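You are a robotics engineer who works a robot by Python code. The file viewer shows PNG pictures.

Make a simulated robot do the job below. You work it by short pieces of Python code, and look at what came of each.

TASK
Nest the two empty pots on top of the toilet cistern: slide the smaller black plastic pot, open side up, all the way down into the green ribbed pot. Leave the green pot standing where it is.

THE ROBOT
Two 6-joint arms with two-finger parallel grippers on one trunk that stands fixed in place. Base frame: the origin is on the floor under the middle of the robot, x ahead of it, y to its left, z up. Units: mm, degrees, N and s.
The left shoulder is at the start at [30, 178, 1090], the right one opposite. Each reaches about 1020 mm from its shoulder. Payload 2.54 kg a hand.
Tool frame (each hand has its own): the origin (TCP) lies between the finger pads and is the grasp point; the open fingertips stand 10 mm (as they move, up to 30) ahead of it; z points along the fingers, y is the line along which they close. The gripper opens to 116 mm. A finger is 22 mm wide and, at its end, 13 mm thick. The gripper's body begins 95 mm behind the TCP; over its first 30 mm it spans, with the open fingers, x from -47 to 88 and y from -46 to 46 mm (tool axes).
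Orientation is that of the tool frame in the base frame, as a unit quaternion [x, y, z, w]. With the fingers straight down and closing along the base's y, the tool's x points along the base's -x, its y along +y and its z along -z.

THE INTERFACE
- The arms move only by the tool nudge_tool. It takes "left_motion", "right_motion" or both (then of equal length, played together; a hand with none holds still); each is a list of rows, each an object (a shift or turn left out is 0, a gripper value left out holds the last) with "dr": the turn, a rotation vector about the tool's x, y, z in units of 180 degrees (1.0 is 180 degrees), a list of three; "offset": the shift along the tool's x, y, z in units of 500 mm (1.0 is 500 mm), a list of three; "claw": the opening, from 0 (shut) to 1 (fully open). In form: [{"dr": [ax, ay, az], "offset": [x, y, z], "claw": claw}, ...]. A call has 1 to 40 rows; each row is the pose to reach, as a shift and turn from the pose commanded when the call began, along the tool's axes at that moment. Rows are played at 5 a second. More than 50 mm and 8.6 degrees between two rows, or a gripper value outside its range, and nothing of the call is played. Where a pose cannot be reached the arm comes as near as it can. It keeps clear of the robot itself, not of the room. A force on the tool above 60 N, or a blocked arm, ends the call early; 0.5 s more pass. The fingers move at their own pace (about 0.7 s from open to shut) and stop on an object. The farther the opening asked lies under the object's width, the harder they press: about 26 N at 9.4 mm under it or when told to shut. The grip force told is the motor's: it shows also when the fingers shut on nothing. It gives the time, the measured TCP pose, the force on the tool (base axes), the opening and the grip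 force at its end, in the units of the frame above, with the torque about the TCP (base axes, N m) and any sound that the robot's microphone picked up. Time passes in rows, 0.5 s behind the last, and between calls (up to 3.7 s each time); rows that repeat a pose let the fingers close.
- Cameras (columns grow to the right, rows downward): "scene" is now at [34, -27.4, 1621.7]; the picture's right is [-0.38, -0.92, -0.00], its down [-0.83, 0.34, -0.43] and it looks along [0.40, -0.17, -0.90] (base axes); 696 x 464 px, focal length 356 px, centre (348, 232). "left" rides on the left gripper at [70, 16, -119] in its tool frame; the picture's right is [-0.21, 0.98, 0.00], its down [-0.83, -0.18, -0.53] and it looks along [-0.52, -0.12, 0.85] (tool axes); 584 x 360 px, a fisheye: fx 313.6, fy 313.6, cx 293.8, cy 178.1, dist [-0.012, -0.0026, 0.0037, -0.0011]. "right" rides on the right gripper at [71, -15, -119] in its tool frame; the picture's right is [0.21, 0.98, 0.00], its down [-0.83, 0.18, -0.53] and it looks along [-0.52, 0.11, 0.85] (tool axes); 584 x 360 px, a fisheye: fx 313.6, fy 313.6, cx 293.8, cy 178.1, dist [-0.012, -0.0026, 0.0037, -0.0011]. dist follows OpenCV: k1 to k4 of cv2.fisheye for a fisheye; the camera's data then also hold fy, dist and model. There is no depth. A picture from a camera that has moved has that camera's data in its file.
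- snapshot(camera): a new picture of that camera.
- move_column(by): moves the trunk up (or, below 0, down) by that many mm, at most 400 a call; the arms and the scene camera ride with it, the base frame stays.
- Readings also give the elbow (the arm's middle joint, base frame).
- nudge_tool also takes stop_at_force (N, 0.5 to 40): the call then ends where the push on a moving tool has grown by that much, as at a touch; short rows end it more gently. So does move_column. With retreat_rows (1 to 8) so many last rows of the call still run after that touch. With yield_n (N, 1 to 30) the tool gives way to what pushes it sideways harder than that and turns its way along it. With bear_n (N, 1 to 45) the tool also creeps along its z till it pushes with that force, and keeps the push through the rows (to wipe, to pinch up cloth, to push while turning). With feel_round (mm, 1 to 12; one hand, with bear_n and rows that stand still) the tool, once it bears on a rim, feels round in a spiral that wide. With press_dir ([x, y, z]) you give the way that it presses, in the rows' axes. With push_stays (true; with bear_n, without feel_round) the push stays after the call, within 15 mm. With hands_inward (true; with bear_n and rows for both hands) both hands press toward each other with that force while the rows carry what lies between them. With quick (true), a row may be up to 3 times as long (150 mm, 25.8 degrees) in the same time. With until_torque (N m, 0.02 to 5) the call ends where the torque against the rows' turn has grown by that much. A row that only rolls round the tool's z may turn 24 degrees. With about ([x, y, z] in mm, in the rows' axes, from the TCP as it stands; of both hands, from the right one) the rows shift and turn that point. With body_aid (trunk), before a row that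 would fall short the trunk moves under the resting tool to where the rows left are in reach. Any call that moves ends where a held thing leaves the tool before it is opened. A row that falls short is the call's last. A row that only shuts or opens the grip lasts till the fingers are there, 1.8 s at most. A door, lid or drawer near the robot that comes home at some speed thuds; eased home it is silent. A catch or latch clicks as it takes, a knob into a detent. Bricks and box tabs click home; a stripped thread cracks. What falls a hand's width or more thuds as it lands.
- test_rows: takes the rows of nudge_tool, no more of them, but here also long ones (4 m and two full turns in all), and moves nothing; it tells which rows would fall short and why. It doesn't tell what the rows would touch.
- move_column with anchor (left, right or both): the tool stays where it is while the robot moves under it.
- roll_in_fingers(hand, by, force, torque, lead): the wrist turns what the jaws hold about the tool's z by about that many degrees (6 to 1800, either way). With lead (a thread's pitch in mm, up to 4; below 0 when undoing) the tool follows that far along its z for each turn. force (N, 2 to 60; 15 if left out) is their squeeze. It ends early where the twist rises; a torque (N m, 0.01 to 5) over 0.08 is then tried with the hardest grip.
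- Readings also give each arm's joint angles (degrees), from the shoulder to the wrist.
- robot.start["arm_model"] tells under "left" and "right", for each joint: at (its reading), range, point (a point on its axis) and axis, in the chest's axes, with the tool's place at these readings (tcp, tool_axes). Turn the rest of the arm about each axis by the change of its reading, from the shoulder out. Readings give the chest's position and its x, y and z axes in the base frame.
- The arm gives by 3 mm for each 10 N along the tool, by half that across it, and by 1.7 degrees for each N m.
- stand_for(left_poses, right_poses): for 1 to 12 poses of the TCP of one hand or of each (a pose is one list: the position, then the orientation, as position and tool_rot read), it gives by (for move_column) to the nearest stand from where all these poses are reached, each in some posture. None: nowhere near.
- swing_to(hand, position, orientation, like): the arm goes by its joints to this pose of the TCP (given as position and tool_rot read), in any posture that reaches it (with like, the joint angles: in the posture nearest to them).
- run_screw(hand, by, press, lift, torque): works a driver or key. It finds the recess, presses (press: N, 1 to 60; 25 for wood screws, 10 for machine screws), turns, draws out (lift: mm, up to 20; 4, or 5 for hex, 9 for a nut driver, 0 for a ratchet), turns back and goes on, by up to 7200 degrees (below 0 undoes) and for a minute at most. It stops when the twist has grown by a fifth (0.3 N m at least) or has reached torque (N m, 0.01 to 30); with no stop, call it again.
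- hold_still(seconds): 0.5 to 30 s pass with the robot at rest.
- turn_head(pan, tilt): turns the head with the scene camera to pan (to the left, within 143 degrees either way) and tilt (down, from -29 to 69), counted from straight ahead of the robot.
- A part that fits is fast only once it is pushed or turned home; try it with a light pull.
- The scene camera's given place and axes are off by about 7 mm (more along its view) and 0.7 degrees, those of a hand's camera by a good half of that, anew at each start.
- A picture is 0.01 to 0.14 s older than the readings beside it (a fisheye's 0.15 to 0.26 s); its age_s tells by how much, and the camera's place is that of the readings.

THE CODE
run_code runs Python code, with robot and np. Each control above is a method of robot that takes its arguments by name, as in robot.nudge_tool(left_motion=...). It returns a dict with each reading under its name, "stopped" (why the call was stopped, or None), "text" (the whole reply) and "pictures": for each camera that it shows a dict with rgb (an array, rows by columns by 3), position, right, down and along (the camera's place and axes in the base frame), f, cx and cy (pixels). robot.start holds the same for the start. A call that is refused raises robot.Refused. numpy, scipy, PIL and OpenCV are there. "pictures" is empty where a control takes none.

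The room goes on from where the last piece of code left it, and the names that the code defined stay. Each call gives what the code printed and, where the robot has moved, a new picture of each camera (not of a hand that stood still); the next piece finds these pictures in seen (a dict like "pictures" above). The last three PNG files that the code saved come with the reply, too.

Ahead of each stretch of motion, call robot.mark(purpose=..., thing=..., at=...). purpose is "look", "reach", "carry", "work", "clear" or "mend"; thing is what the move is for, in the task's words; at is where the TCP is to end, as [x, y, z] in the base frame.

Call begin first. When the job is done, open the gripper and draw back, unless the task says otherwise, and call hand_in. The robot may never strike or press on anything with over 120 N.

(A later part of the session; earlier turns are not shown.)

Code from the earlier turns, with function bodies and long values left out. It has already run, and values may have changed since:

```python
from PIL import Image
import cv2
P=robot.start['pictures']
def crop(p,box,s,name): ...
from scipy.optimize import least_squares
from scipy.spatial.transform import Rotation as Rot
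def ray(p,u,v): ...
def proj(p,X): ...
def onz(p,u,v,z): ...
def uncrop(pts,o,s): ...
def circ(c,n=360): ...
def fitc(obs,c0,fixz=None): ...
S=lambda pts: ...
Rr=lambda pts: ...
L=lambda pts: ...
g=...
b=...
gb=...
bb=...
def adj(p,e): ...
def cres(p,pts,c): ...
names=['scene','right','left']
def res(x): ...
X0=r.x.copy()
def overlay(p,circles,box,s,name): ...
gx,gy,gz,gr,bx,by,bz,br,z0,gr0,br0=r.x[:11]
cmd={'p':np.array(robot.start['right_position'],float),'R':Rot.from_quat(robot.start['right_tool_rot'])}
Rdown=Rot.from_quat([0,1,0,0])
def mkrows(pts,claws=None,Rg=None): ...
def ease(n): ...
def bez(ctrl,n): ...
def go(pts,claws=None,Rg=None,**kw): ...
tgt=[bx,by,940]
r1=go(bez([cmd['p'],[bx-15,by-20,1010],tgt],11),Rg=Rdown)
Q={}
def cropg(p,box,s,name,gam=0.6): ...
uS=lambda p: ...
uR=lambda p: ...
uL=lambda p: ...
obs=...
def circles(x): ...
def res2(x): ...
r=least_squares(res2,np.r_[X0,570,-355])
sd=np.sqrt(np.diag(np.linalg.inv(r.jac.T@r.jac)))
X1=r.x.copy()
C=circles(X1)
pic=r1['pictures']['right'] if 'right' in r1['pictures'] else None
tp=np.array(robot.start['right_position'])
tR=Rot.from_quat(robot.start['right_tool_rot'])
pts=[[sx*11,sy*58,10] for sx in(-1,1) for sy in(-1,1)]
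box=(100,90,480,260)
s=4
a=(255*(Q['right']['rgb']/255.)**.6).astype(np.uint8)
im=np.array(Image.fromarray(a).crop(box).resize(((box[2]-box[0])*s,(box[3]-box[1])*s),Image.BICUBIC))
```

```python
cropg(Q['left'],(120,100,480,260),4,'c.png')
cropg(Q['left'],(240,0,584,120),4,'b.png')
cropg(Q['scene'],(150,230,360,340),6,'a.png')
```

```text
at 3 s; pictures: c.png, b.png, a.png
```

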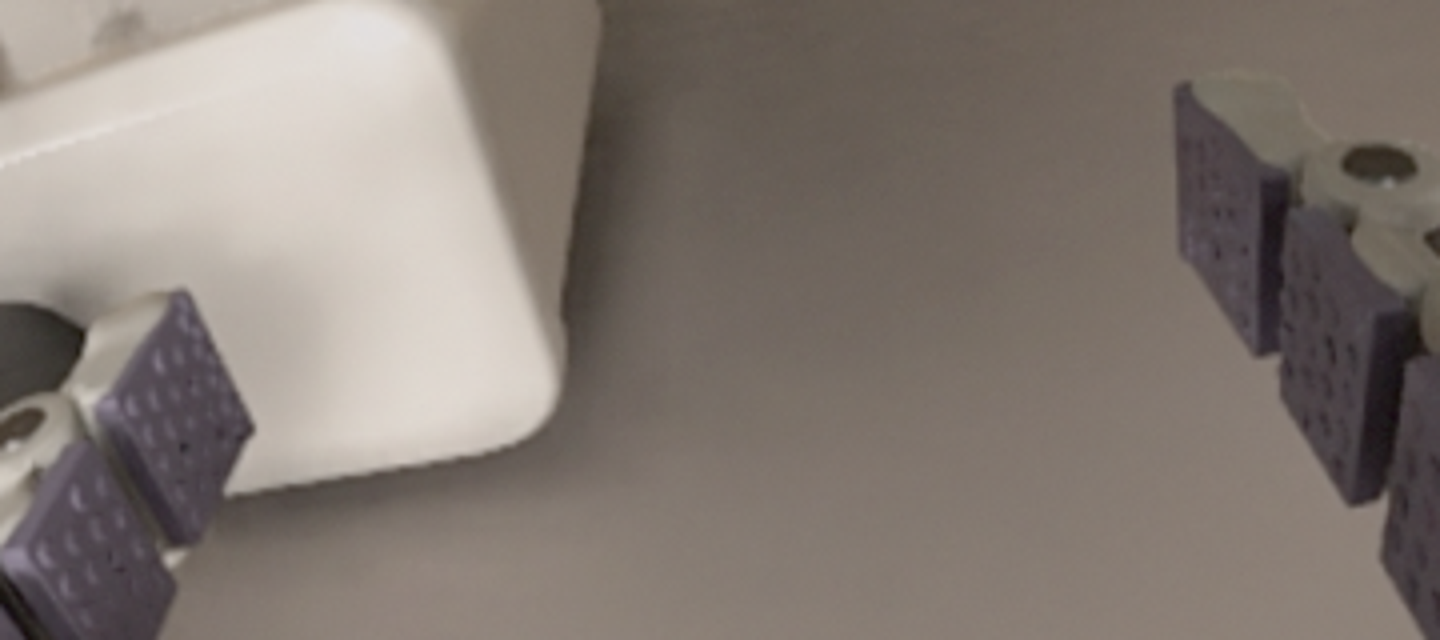

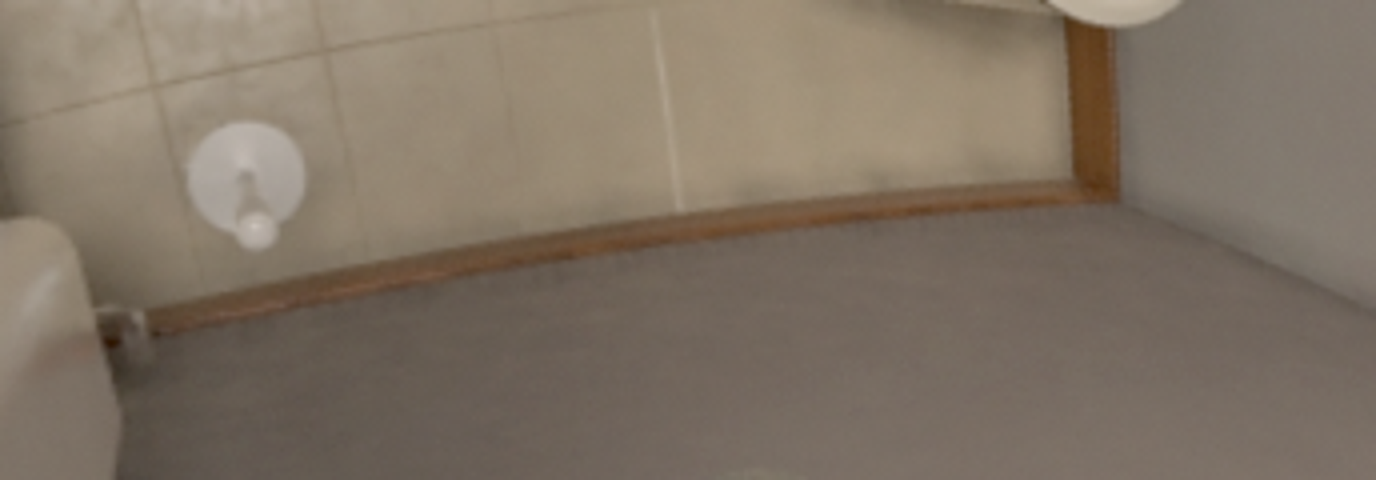

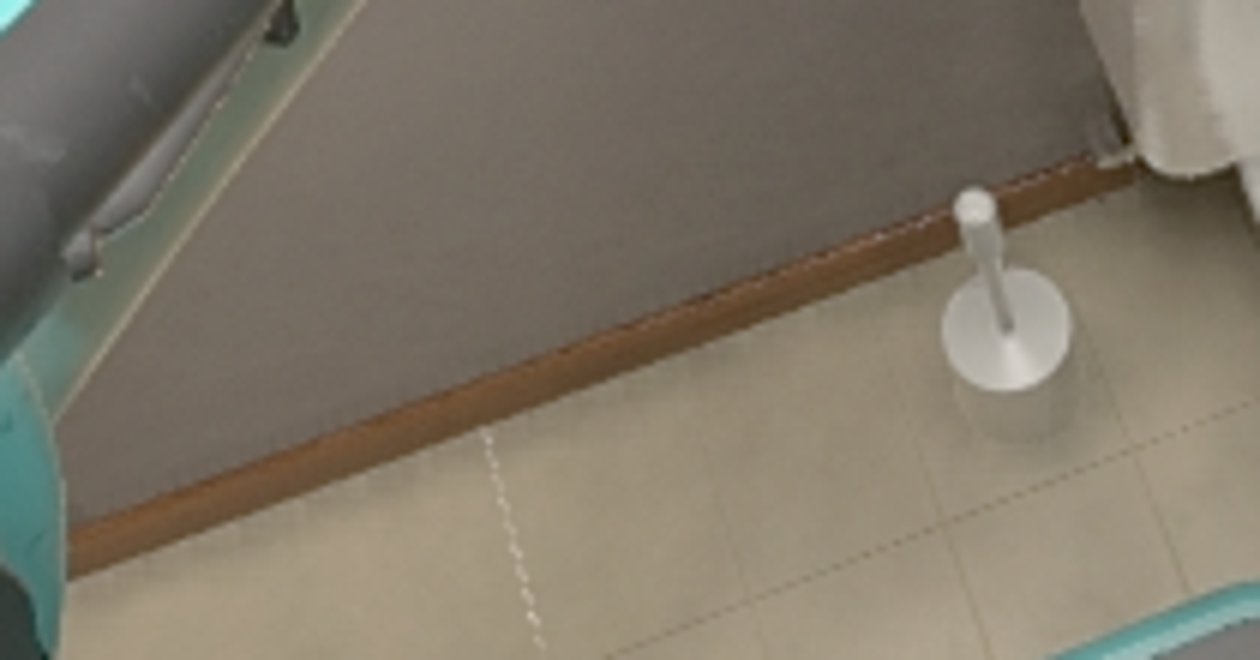

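```python
# pad tip corners: (sx,sy)->pixel
fR={(1,-1):(303,113),(-1,-1):(299,277),(1,1):(1270,312),(-1,1):(1205,450)}
fL={(1,-1):(187,289),(-1,-1):(255,430),(1,1):(1174,88),(-1,1):(1180,255)}
fR={k:uncrop([v],(100,90),4)[0] for k,v in fR.items()}; fL={k:uncrop([v],(120,100),4)[0] for k,v in fL.items()}
def fres(x):
    hw,hg,tz=x[31:34];out=[]
    for i,n,F in((1,'right',fR),(2,'left',fL)):
        tp=np.array(robot.start[n+'_position']);tR=Rot.from_quat(robot.start[n+'_tool_rot']);p=adj(P[n],x[11+6*i:17+6*i])
        for (sx,sy),uv in F.items(): out+=list((proj(p,tp+tR.apply([sx*hw,sy*hg,tz]))[0]-uv)/0.8)
    return np.r_[out,(hw-11)/1,(hg-58.5)/1,(tz-9.5)/1.0]
r=least_squares(lambda x:np.r_[res2(x),fres(x)],np.r_[X1,11,58,10])
sd=np.sqrt(np.diag(np.linalg.inv(r.jac.T@r.jac)));X2=r.x.copy()
C=circles(X2)
for k in C: print(k,np.round(C[k],1))
print(sd[:11].round(1),X2[31:].round(1),X2[11:29].reshape(3,6).round(2),np.sqrt((r.fun**2).mean()),fres(X2).round(1))
qS,qR,qL=[adj(Q[n],X2[11+6*i:17+6*i]) for i,n in enumerate(names)]
print([onz(qS,*uv,0).round() for uv in uncrop([(70,580),(490,427),(1130,185)],(150,230),6)])
print([onz(qL,*uv,0).round() for uv in uncrop([(200,297),(680,212),(1070,178)],(240,0),4)])
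print([onz(qR,*uv,797).round() for uv in uncrop([(570,402),(1000,480)],(100,90),4)])
```

```text
g [ 545.5 -526.7  908.1   56.6]
b [ 518.8 -290.   894.8   48.5]
g0 [ 545.5 -526.7  800.6   52.6]
b0 [ 518.8 -290.   797.6   39.4]
c [ 571.4 -362.9  894.8   48.5]
c0 [ 571.4 -362.9  797.6   39.4]
[0.8 0.6 1.4 0.1 0.8 0.5 1.3 0.2 1.6 0.7 0.5] [10.8 58.4  8.5] [[-3.33  0.53 -6.72  0.03 -0.52 -0.44]
 [-2.39 -0.96  2.61 -0.11 -0.28 -0.23]
 [ 2.81 -3.6   4.18 -0.26 -0.57  0.37]] 0.9583543443150804 [-0.8  0.1 -1.4  0.1  0.6 -0.3  0.3  0.1  1.2  0.1  1.3 -0.5 -0.6 -0.2
 -0.2 -0.3 -0.2 -0.1 -1. ]
[array([639., 648.,   0.]), array([636., 327.,   0.]), array([ 637., -206.,    0.])]
[array([ 640., -140.,    0.]), array([640., 322.,   0.]), array([642., 787.,   0.])]
[array([ 634., -317.,  797.]), array([ 635., -201.,  797.])]
at 3 s; pictures: none, as the robot has not moved
```

```python
tgt=[571.2,-363.3,918]
robot.mark(purpose='reach',thing='black plastic pot',at=tgt)
r2=go(bez([cmd['p'],[565,-355,942],tgt],7))
Q2={n:robot.snapshot(camera=n)['pictures'][n] for n in names}
off=Rot.from_quat(robot.start['right_tool_rot']).inv().apply(P['right']['position']-np.array(robot.start['right_position']))
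Rc0=Rot.from_quat(robot.start['right_tool_rot']).inv()*Rot.from_matrix(np.array([P['right'][k] for k in('right','down','along')]).T)
def tcp_of(p):
    R=Rot.from_matrix(np.array([p[k] for k in('right','down','along')]).T)*Rc0.inv()
    return p['position']-R.apply(off),R
print(tcp_of(Q2['right'])[0])
overlay(adj(Q2['right'],X2[17:23]),[C[k] for k in('c','c0')],(120,20,480,300),4,'b.png')
```

```text
t: 5.3
left_position: [449.6, -81.8, 1027.6]
left_tool_rot: [0.0, 1.0, 0.001, 0.0]
left_ft_force: [-0.4, -0.8, 1.2]
left_wrist_torque: [-0.06, 0.01, -0.03]
left_grip_width: 115.8
left_grasp_force: 0.0
left_joint angles: [-31.9, 16.9, 0.0, 118.1, -0.1, 90.0, 31.8]
left_elbow: [116.4, 123.9, 1425.3]
right_position: [571.1, -362.5, 918.9]
right_tool_rot: [0.0, 1.0, 0.001, -0.001]
right_ft_force: [-0.1, 0.7, 0.7]
right_wrist_torque: [-0.01, 0.01, -0.04]
right_grip_width: 115.9
right_grasp_force: 0.1
right_joint angles: [18.7, 37.3, 0.0, 128.8, 0.1, 90.0, -18.7]
right_elbow: [232.4, -246.6, 1372.5]
right joints allow a turn about the tool's z of: [190.0, -150.0]
trunk travel left (down, up): [-138.0, 402.0]
chest position: [3.2, -1.5, 1089.8]
chest axes: [[1.0, 0.0, -0.0029], [0.0, 1.0, 0.0012], [0.0029, -0.0012, 1.0]]
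head pan, tilt: [-22.5, 64.1]
[ 572.08352237 -362.23761052  917.60899143]
at 5 s; pictures: scene, right, b.png
```

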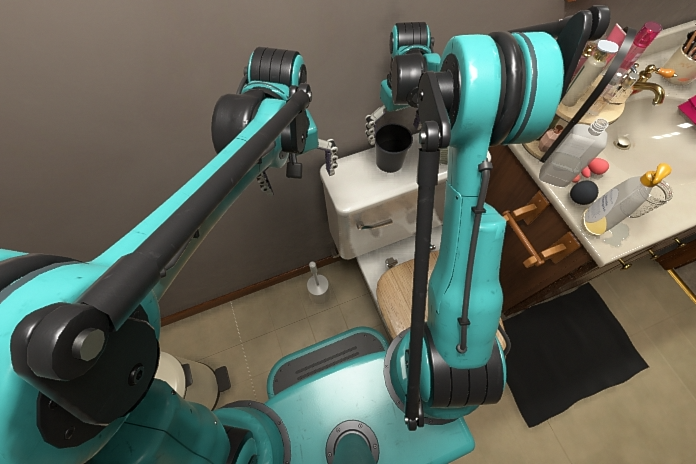

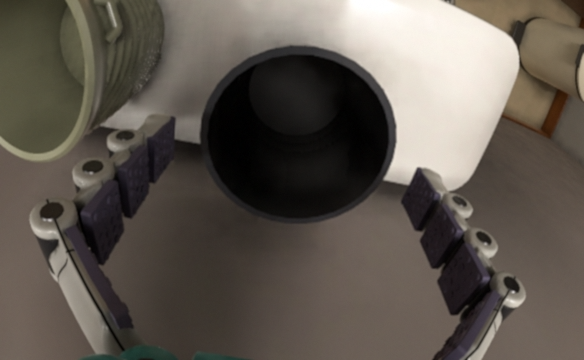

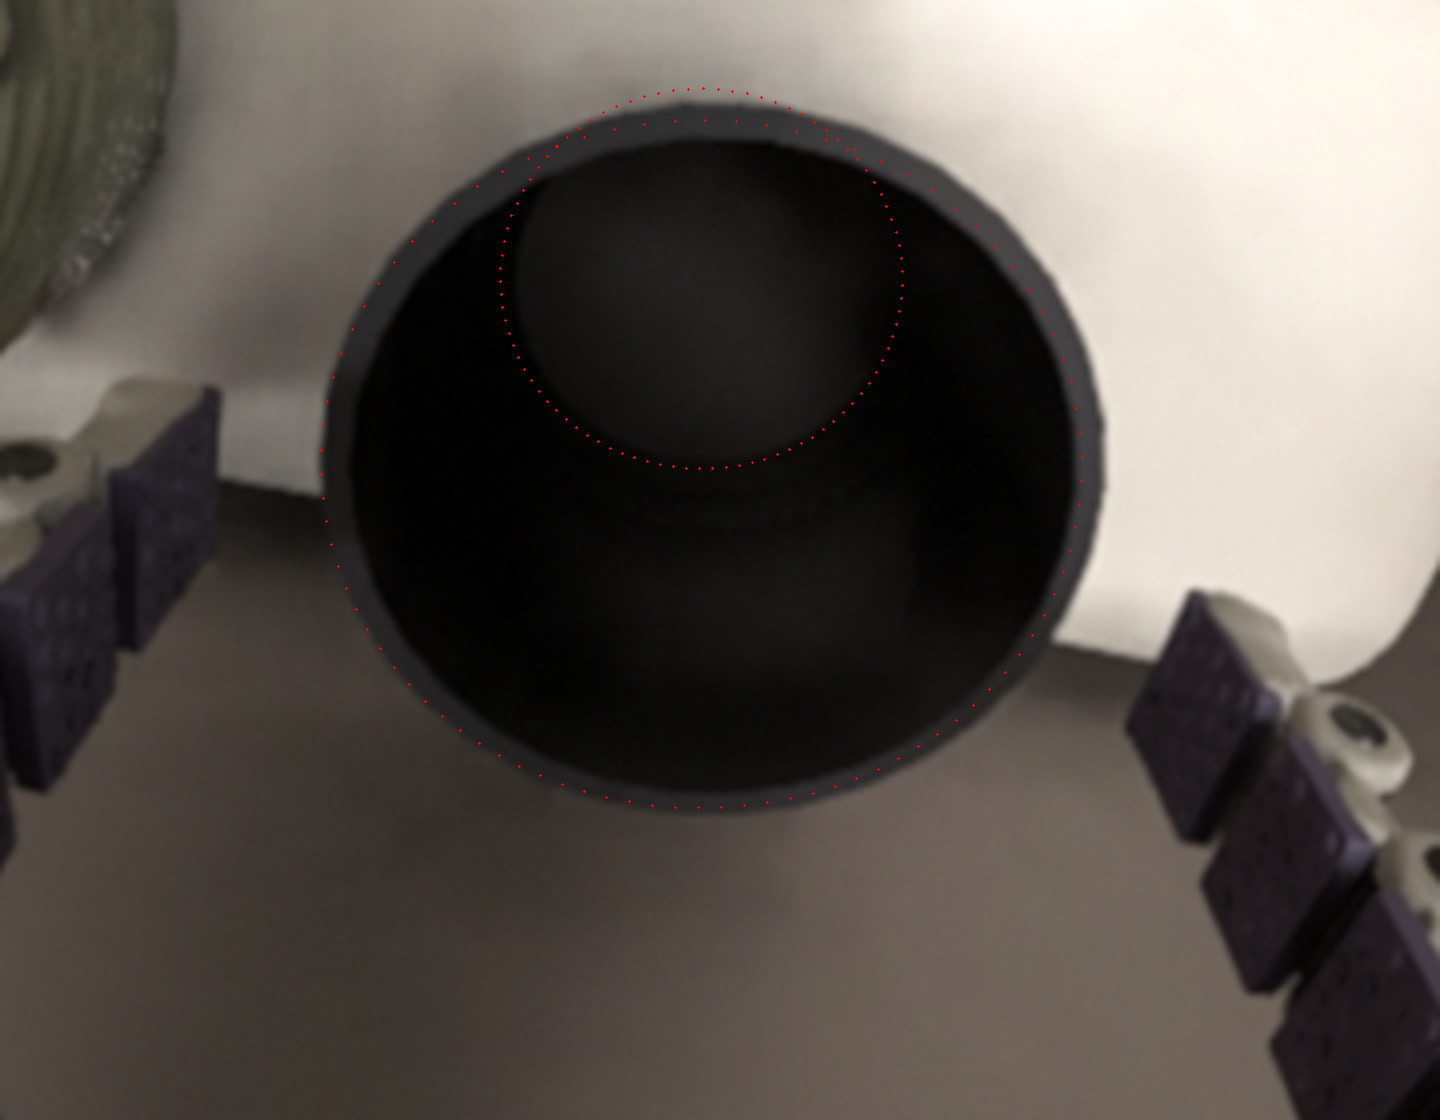

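```python
u2=lambda p:uncrop(p,(120,20),4)
outer=[(319,465),(370,280),(500,160),(700,101),(900,148),(1040,262),(1105,460),(1052,640),(900,768),(700,815),(500,762),(370,640)]
inner=[(352,465),(398,298),(518,192),(702,140),(885,180),(1012,284),(1073,460),(1028,624),(888,746),(700,791),(513,740),(395,622)]
mid=(np.array(outer)+np.array(inner))/2
obs.append((1,Q2['right'],'c',u2(mid)))
pics=[P['right'],Q['right'],Q2['right'],P['left'],Q['left']]
def res3(x):
    C=circles(x);out=[]
    for i,p,k,pts in obs:
        q=adj(p,x[11+6*i:17+6*i])
        for j,pp in enumerate(pics):
            if pp is p: q['position']=q['position']+x[34+3*j:37+3*j]
        out+=list(np.array(cres(q,pts,C[k]))/(1.5 if k=='g0' else 0.7 if '0' in k else 0.5))
    for i in range(3):
        e=x[11+6*i:17+6*i]; s=(4.5,0.45) if i==0 else (2.5,0.25)
        out+=list(e[:3]/s[0]/np.array([1,1,1.5]))+list(e[3:]/s[1])
    return np.r_[out,fres(x),x[34:]/0.6]
r=least_squares(res3,np.r_[X2,np.zeros(15)]);X3=r.x.copy();C=circles(X3)
for k in C: print(k,np.round(C[k],1))
print(X3[31:34].round(1),X3[34:].reshape(-1,3).round(1),X3[11:29].reshape(3,6).round(2),np.sqrt((r.fun**2).mean()))
eR=X3[17:23]
q=adj(Q2['right'],eR)
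print(fitc([(q,u2(outer))],C['c'],fixz=C['c'][2])[0],fitc([(q,u2(inner))],C['c'],fixz=C['c'][2])[0],tcp_of(Q2['right'])[0])
overlay(q,[C['g'],[C['g'][0],C['g'][1],806,50]],(0,0,200,180),5,'b.png')
```

```text
g [ 546.4 -526.4  906.3   56.7]
b [ 518.5 -289.3  894.    48.3]
g0 [ 546.4 -526.4  799.5   53.3]
b0 [ 518.5 -289.3  796.5   39.2]
c [ 571.3 -362.   894.    48.3]
c0 [ 571.3 -362.   796.5   39.2]
[10.8 58.4  8.8] [[-0.2  0.2  0.3]
 [ 0.4  0.7 -1.2]
 [ 0.2 -0.2  0.2]
 [-0.2 -0.1 -0.2]
 [-0.2 -0.6  0.8]] [[-2.73  0.26 -7.13 -0.05 -0.58 -0.54]
 [-2.71 -0.81  2.86  0.01 -0.18 -0.31]
 [ 2.47 -3.31  4.84 -0.05 -0.44  0.29]] 0.8442861023552872
[ 571.1 -361.8  894.    50.4] [ 570.9 -361.8  894.    46. ] [ 572.08352237 -362.23761052  917.60899143]
at 5 s; pictures: b.png
```

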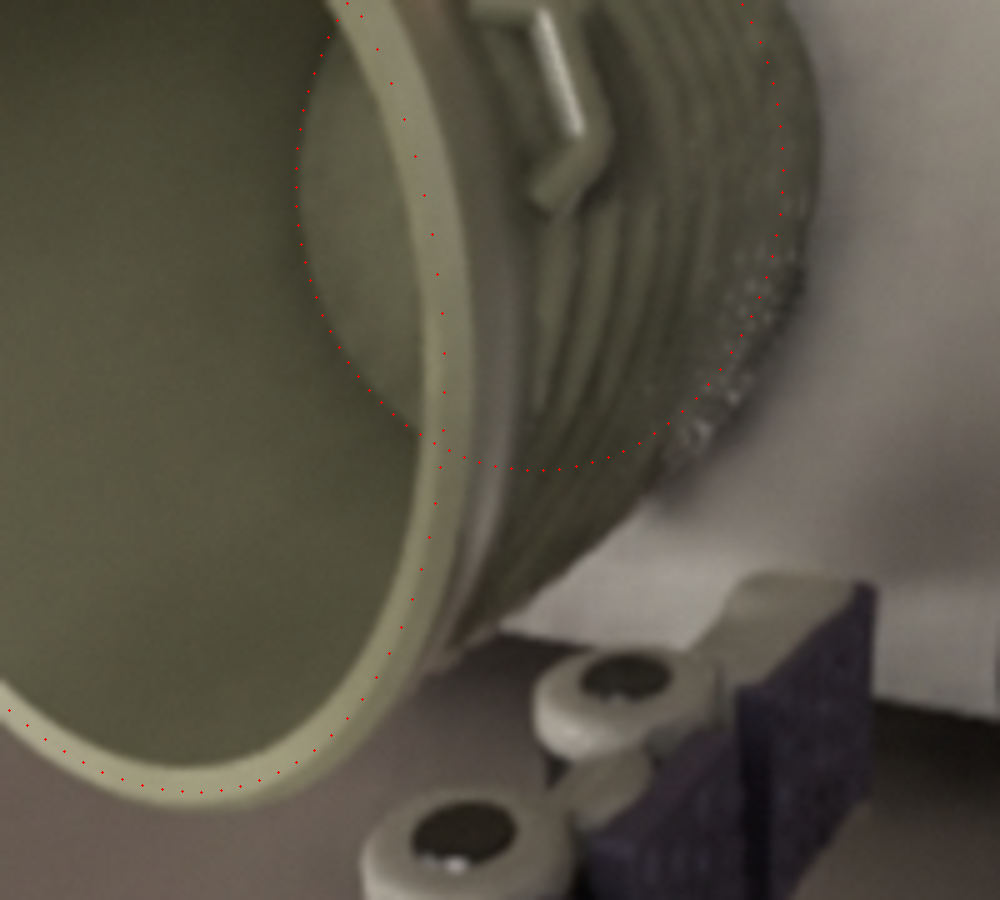

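```python
tgt=[570.6,-362.7,898]
robot.mark(purpose='reach',thing='black plastic pot',at=tgt)
pts=list(bez([cmd['p'],tgt],4))+[tgt]*3
r3=go(pts,claws=[1,1,1,0.97,0.90,0.81,0.81])
Q3={n:robot.snapshot(camera=n)['pictures'][n] for n in names}
print(tcp_of(Q3['right'])[0])
overlay(adj(Q3['right'],eR),[C[k] for k in('c','c0')],(120,20,480,300),4,'b.png')
cropg(Q3['left'],(20,150,180,290),6,'c.png')
```

```text
t: 7.7
left_position: [449.7, -81.9, 1027.6]
left_tool_rot: [0.0, 1.0, 0.001, 0.0]
left_ft_force: [0.6, -0.1, 0.4]
left_mean force: [0.04, -0.08, -0.18]
left_wrist_torque: [-0.02, 0.02, 0.04]
left_grip_width: 115.8
left_grasp_force: 0.2
left_joint angles: [-31.9, 16.9, 0.0, 118.1, -0.1, 90.0, 31.8]
left_elbow: [116.4, 123.9, 1425.3]
right_position: [569.4, -359.3, 900.1]
right_tool_rot: [0.0, 1.0, 0.001, 0.002]
right_ft_force: [0.1, -0.1, -0.6]
right_mean force: [-0.14, 0.0, 0.33]
right_wrist_torque: [0.01, 0.01, 0.0]
right_grip_width: 94.3
right_grasp_force: 0.4
right_joint angles: [18.7, 39.0, 0.0, 131.8, 0.1, 89.6, -18.7]
right_elbow: [241.2, -249.2, 1365.5]
right joints allow a turn about the tool's z of: [190.0, -150.0]
trunk travel left (down, up): [-138.0, 402.0]
chest position: [3.2, -1.5, 1089.8]
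chest axes: [[1.0, 0.0, -0.0029], [0.0, 1.0, 0.0012], [0.0029, -0.0012, 1.0]]
head pan, tilt: [-22.5, 64.1]
[ 570.25082348 -361.47564532  899.61648271]
at 8 s; pictures: scene, right, b.png, c.png
```

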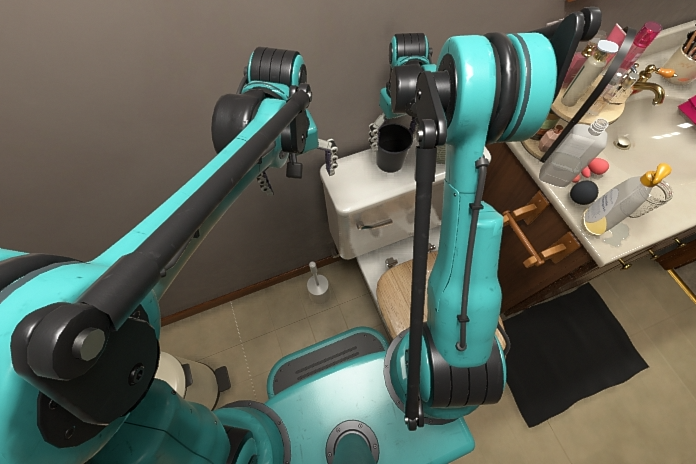

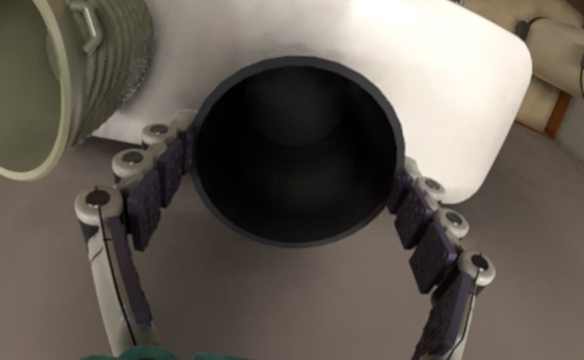

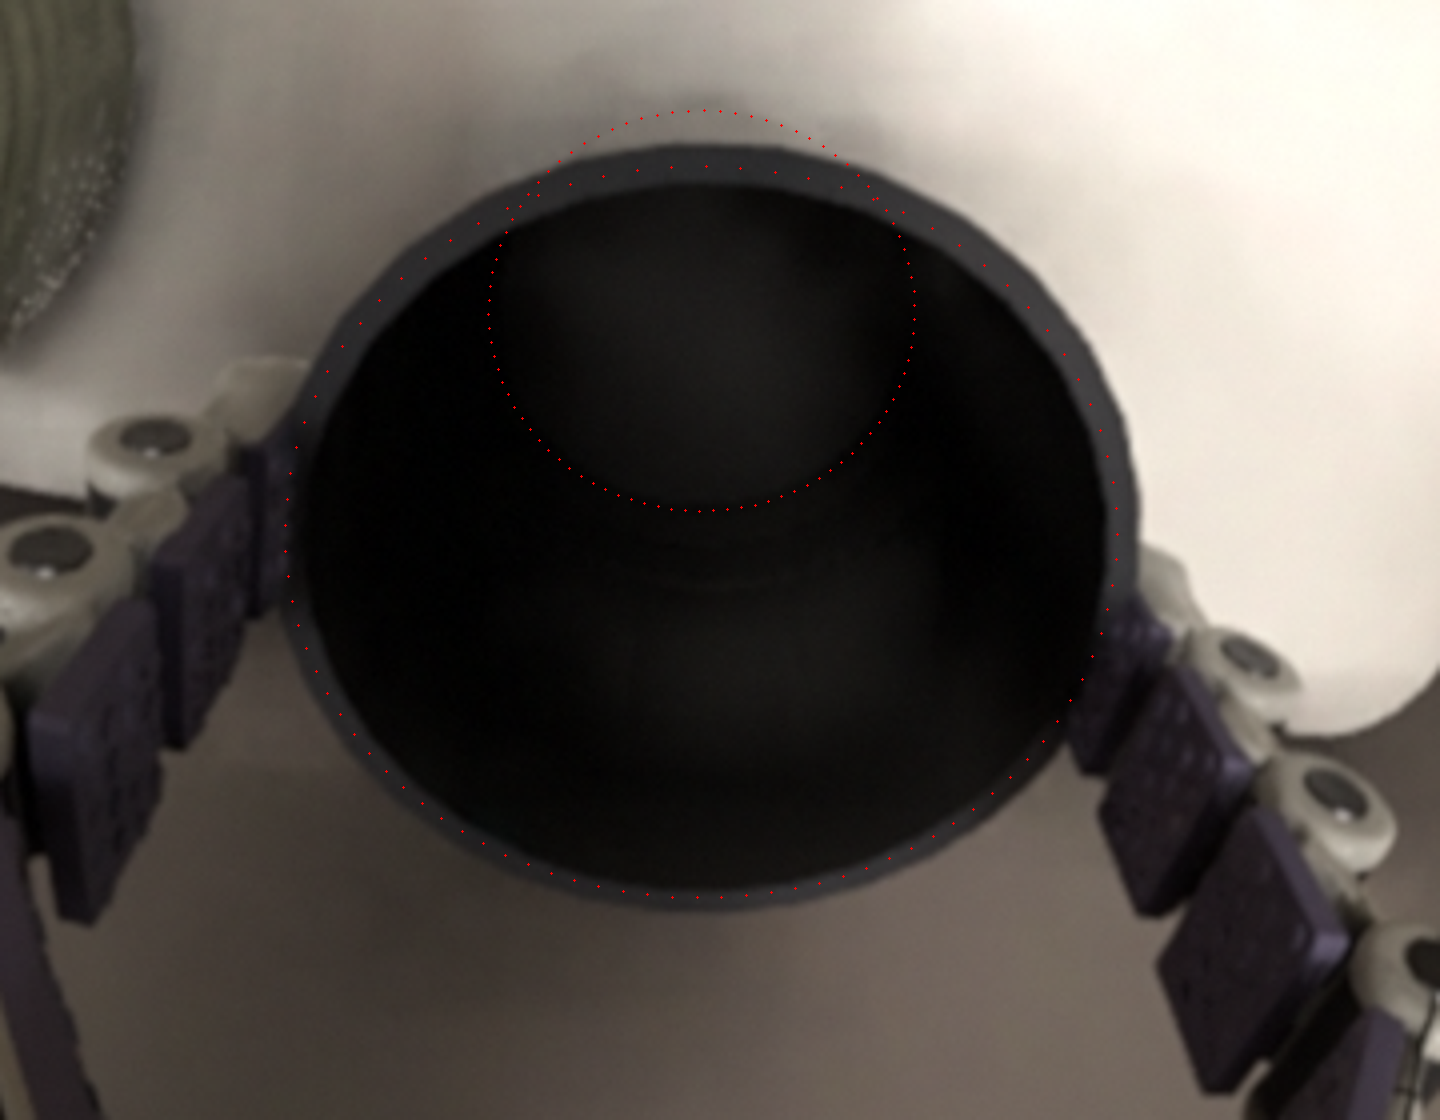

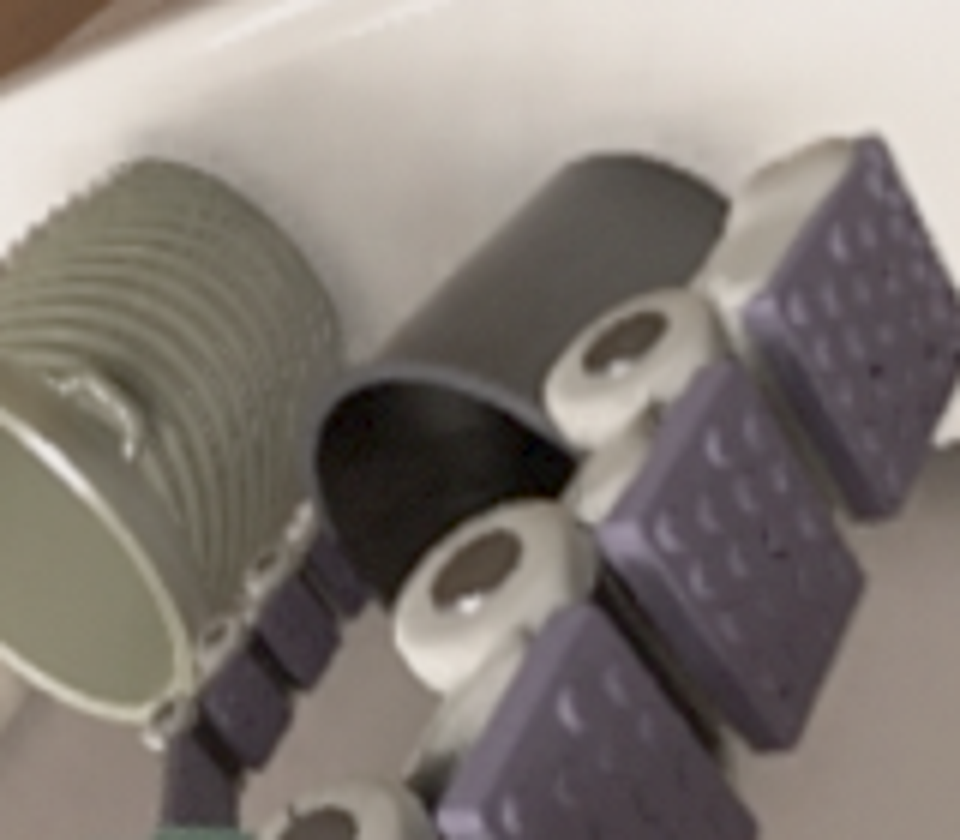

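```python
camT=dict(P['right']); camT['position']=off; camT['right'],camT['down'],camT['along']=Rc0.as_matrix().T; camT=adj(camT,eR)
def padfit(pix):
    keys=[(1,-1),(-1,-1),(1,1),(-1,1)]
    f=lambda x:np.concatenate([proj(camT,[sx*x[0],x[3]+sy*x[1],x[2]])[0]-uv for (sx,sy),uv in zip(keys,pix)])
    r=least_squares(f,[11,55,0,0]);return r.x.round(1),np.abs(r.fun).max().round(1)
print('open1',padfit(uncrop([(213,197),(220,370),(1345,425),(1265,560)],(100,90),4)))
print('open2',padfit(uncrop([(108,315),(125,508),(1435,570),(1320,712)],(100,90),4)))
print('now1',padfit(u2([(268,447),(272,612),(1158,635),(1085,772)])))
print('now2',padfit(u2([(183,562),(183,747),(1235,770),(1140,913)])))
cropg(Q3['right'],(140,90,240,210),8,'a.png',0.5)
cropg(Q3['right'],(360,130,460,250),8,'b.png',0.5)
cropg(Q3['scene'],(355,100,435,180),10,'c.png',0.7)
```

```text
open1 (array([ 10.2,  59.9, -13.2,   0.1]), np.float64(0.9))
open2 (array([ 10.7,  60.3, -36.9,  -0.1]), np.float64(2.1))
now1 (array([10.3, 49.1, -2.1,  0.5]), np.float64(1.8))
now2 (array([ 10.4,  49.9, -26.9,   0.3]), np.float64(1.5))
at 8 s; pictures: a.png, b.png, c.png
```

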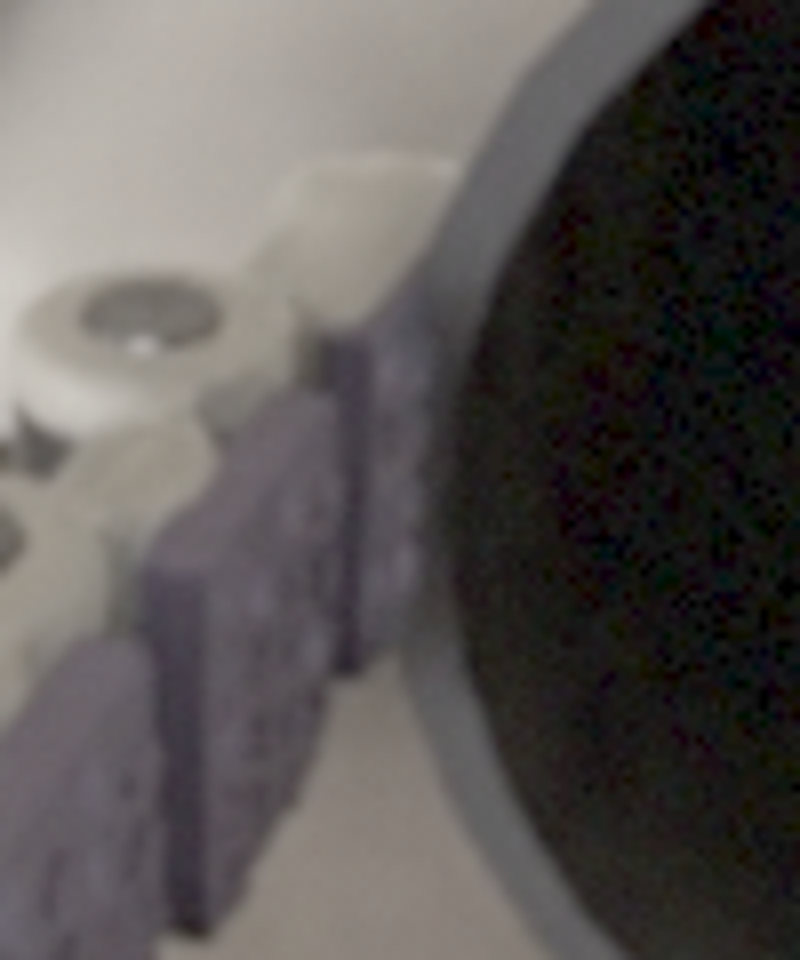

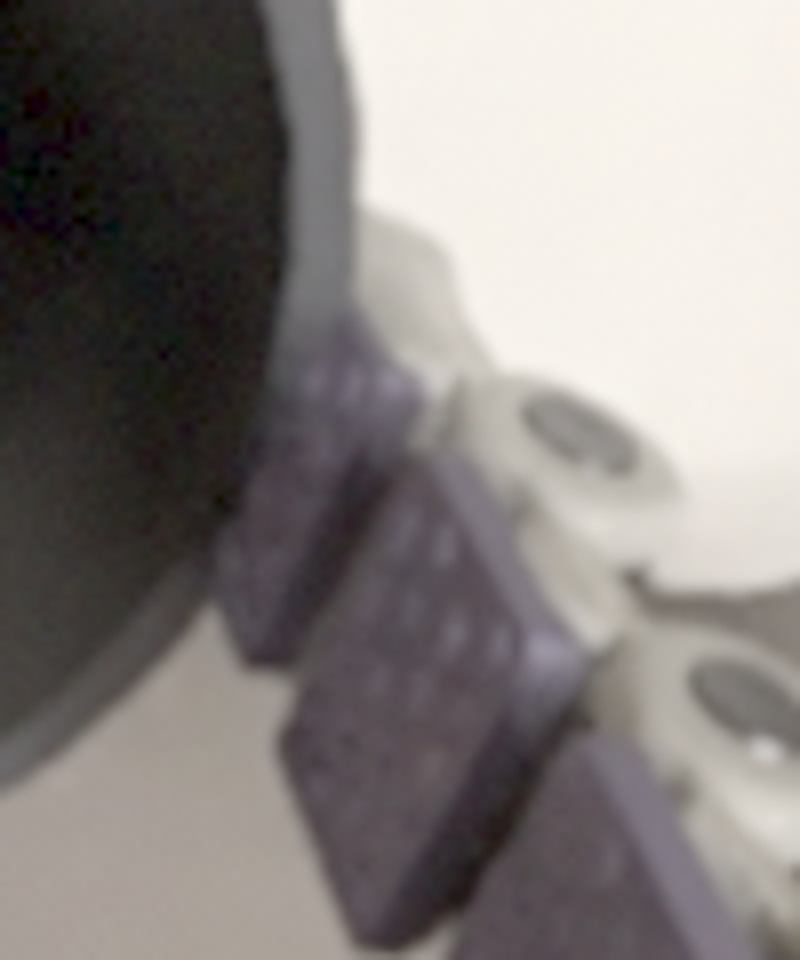

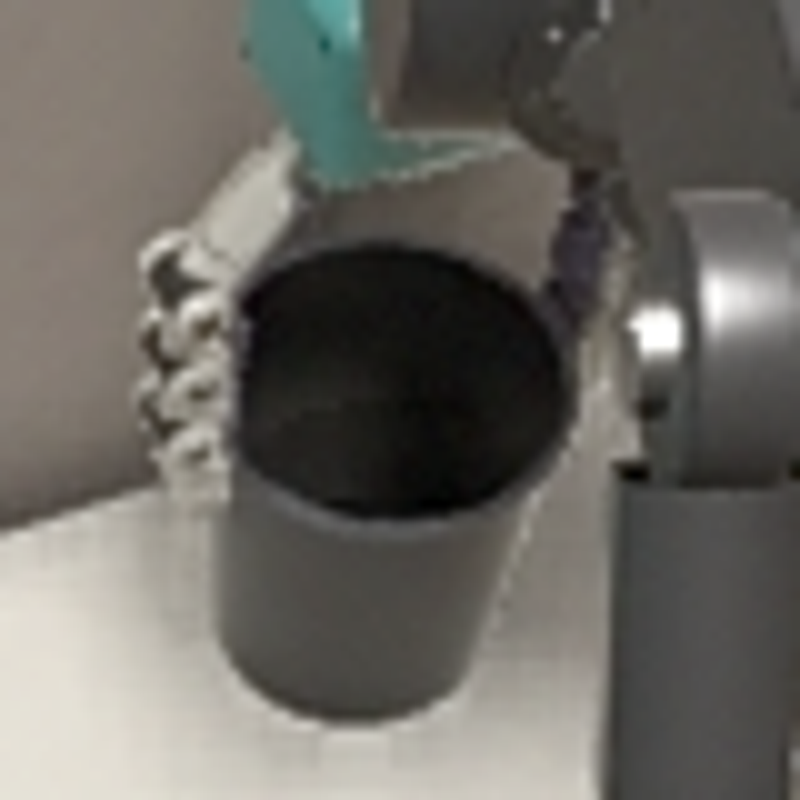

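```python
r4=go([list(cmd['p'])],claws=[0.73])
Q4={n:robot.snapshot(camera=n)['pictures'][n] for n in names}
print(tcp_of(Q4['right'])[0])
overlay(adj(Q4['right'],eR),[C[k] for k in('c','c0')],(120,20,480,300),4,'b.png')
```

```text
t: 8.5
left_position: [448.8, -81.5, 1028.5]
left_tool_rot: [0.0, 1.0, 0.001, 0.0]
left_ft_force: [-0.8, 0.2, 1.0]
left_mean force: [0.04, -0.11, 0.27]
left_wrist_torque: [0.02, 0.0, 0.01]
left_grip_width: 115.8
left_grasp_force: 0.0
left_joint angles: [-31.9, 16.9, 0.0, 118.1, -0.1, 90.0, 31.8]
left_elbow: [116.4, 123.9, 1425.3]
right_position: [569.3, -361.6, 899.9]
right_tool_rot: [0.0, 1.0, 0.002, 0.002]
right_ft_force: [-0.3, 0.8, 4.0]
right_mean force: [-0.22, 0.12, 1.34]
right_wrist_torque: [0.01, -0.03, -0.01]
right_grip_width: 89.6
right_grasp_force: 11.5
right_joint angles: [18.8, 38.9, 0.0, 131.6, 0.2, 89.7, -18.8]
right_elbow: [243.4, -251.3, 1366.8]
right joints allow a turn about the tool's z of: [190.0, -150.0]
trunk travel left (down, up): [-138.0, 402.0]
chest position: [2.9, -1.2, 1089.8]
chest axes: [[1.0, 0.0, -0.0026], [0.0, 1.0, 0.001], [0.0026, -0.001, 1.0]]
head pan, tilt: [-22.5, 64.1]
[ 570.60454269 -362.09098212  899.26956061]
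at 9 s; pictures: scene, right, b.png
```

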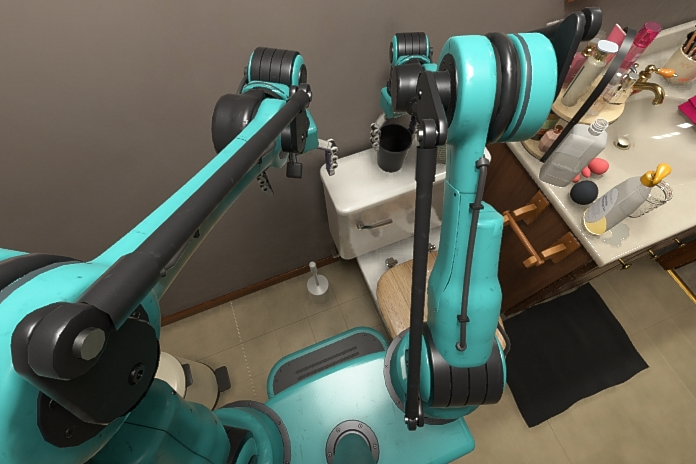

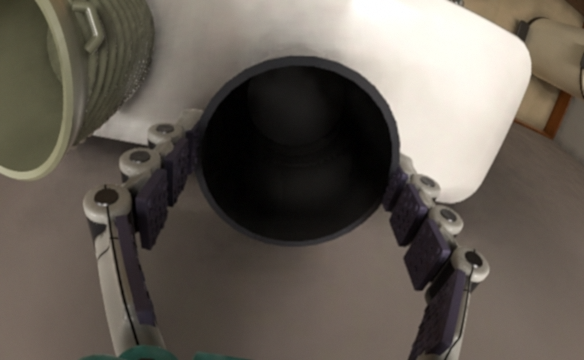

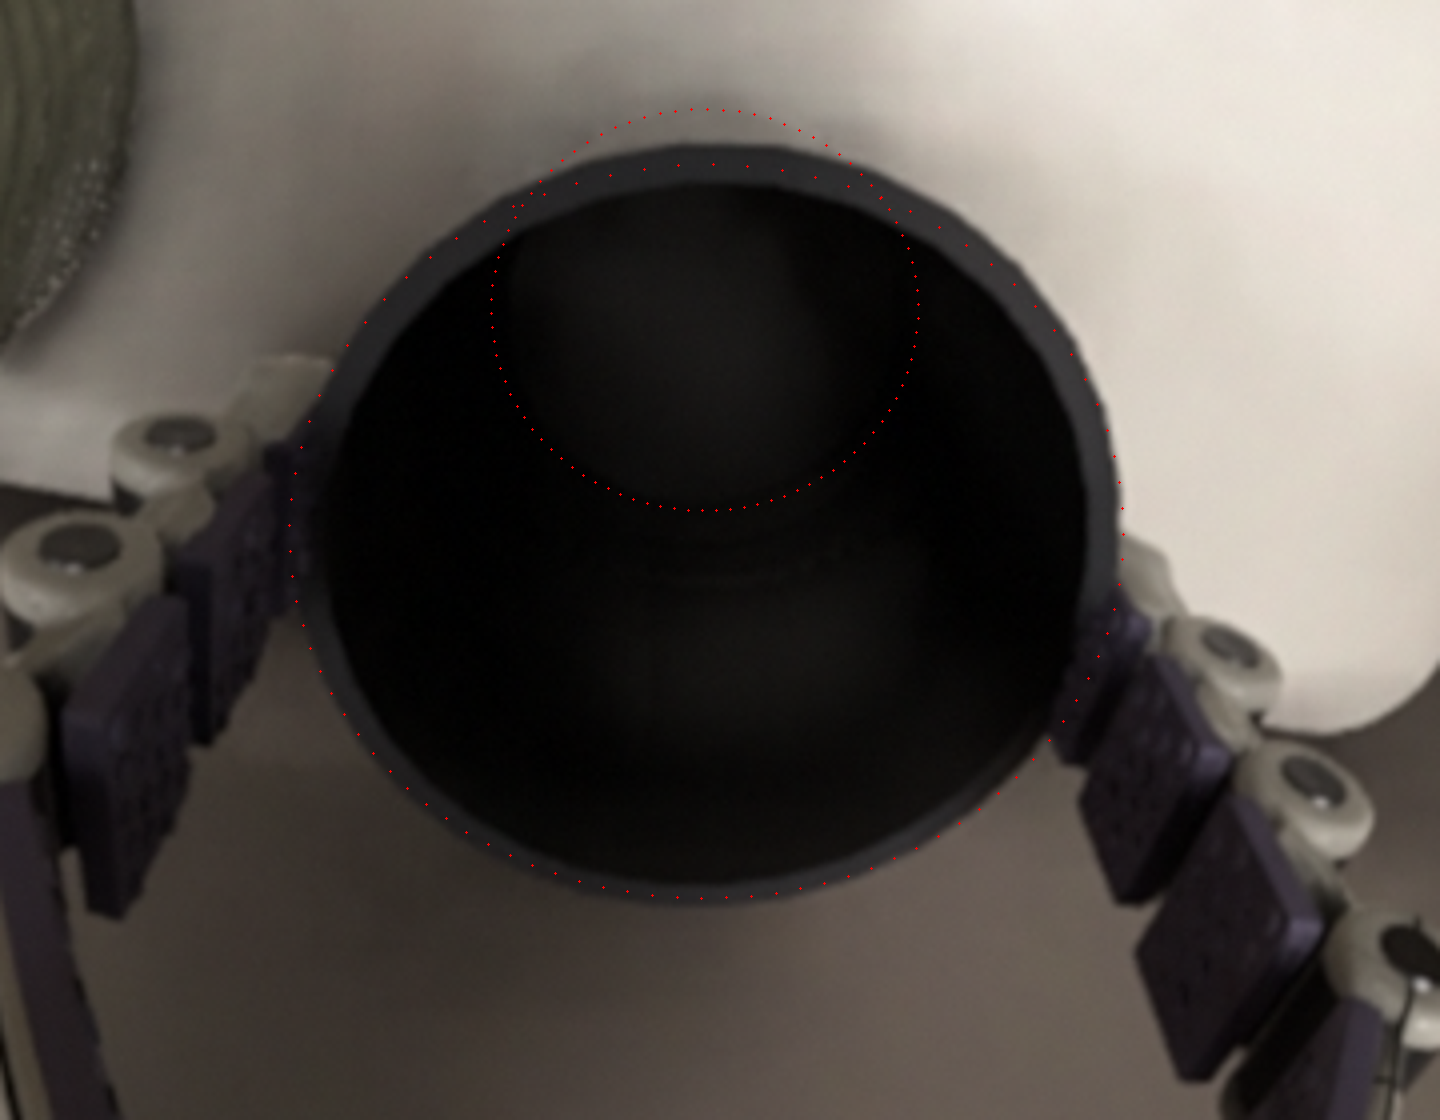

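```python
tgt=[545.8,-526.8,1028]
pts=bez([cmd['p'],[570,-362.7,1010],[565,-362,1070],[548,-500,1045],tgt],14)
for p in pts: print(p.round(), 'side gap',round(np.hypot(p[0]-546.4,p[1]+526.4)-112), 'bottom over rim',round(p[2]-103-906.3))
assert all((np.hypot(p[0]-546.4,p[1]+526.4)-112>12) or (p[2]-103-906.3>12) for p in pts)
robot.mark(purpose='carry',thing='black plastic pot',at=tgt)
r5=go(pts)
Q5={n:robot.snapshot(camera=n)['pictures'][n] for n in names}
print(tcp_of(Q5['right'])[0])
overlay(adj(Q5['right'],eR),[C[k] for k in('g','g0')],(120,0,480,280),4,'b.png')
overlay(adj(Q5['left'],X3[23:29]),[C[k] for k in('g','g0')],(0,150,200,360),5,'c.png')
```

```text
[ 571. -363.  901.] side gap 53 bottom over rim -108
[ 570. -363.  912.] side gap 53 bottom over rim -98
[ 570. -363.  928.] side gap 53 bottom over rim -81
[ 570. -364.  950.] side gap 52 bottom over rim -59
[ 569. -367.  976.] side gap 49 bottom over rim -33
[ 567. -375. 1004.] side gap 40 bottom over rim -5
[ 563. -394. 1028.] side gap 21 bottom over rim 19
[ 559. -422. 1041.] side gap -7 bottom over rim 31
[ 555. -451. 1044.] side gap -36 bottom over rim 35
[ 551. -477. 1042.] side gap -62 bottom over rim 33
[ 549. -499. 1038.] side gap -84 bottom over rim 29
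[ 547. -514. 1034.] side gap -100 bottom over rim 24
[ 546. -524. 1030.] side gap -109 bottom over rim 20
[ 546. -527. 1028.] side gap -111 bottom over rim 19
t: 11.7
left_position: [449.0, -81.7, 1028.4]
left_tool_rot: [0.0, 1.0, 0.001, 0.0]
left_ft_force: [0.6, -0.3, -0.1]
left_wrist_torque: [-0.01, -0.02, -0.01]
left_grip_width: 115.8
left_grasp_force: 0.1
left_joint angles: [-31.8, 16.8, 0.0, 118.1, 0.0, 90.0, 31.8]
left_elbow: [116.4, 123.9, 1425.3]
right_position: [545.7, -525.1, 1031.0]
right_tool_rot: [0.0, 1.0, 0.0, -0.001]
right_ft_force: [0.0, -0.1, -0.8]
right_wrist_torque: [0.02, -0.02, -0.02]
right_grip_width: 89.6
right_grasp_force: 11.2
right_joint angles: [33.9, 35.5, 0.0, 107.6, -0.1, 89.8, -33.9]
right_elbow: [199.8, -293.7, 1377.0]
right joints allow a turn about the tool's z of: [200.0, -130.0]
trunk travel left (down, up): [-138.0, 402.0]
chest position: [3.6, -1.2, 1091.0]
chest axes: [[1.0, 0.0, -0.0028], [0.0, 1.0, 0.0018], [0.0028, -0.0018, 1.0]]
head pan, tilt: [-22.5, 64.1]
[ 545.12075562 -526.06013936 1030.01291966]
at 12 s; pictures: scene, right, b.png, c.png
```

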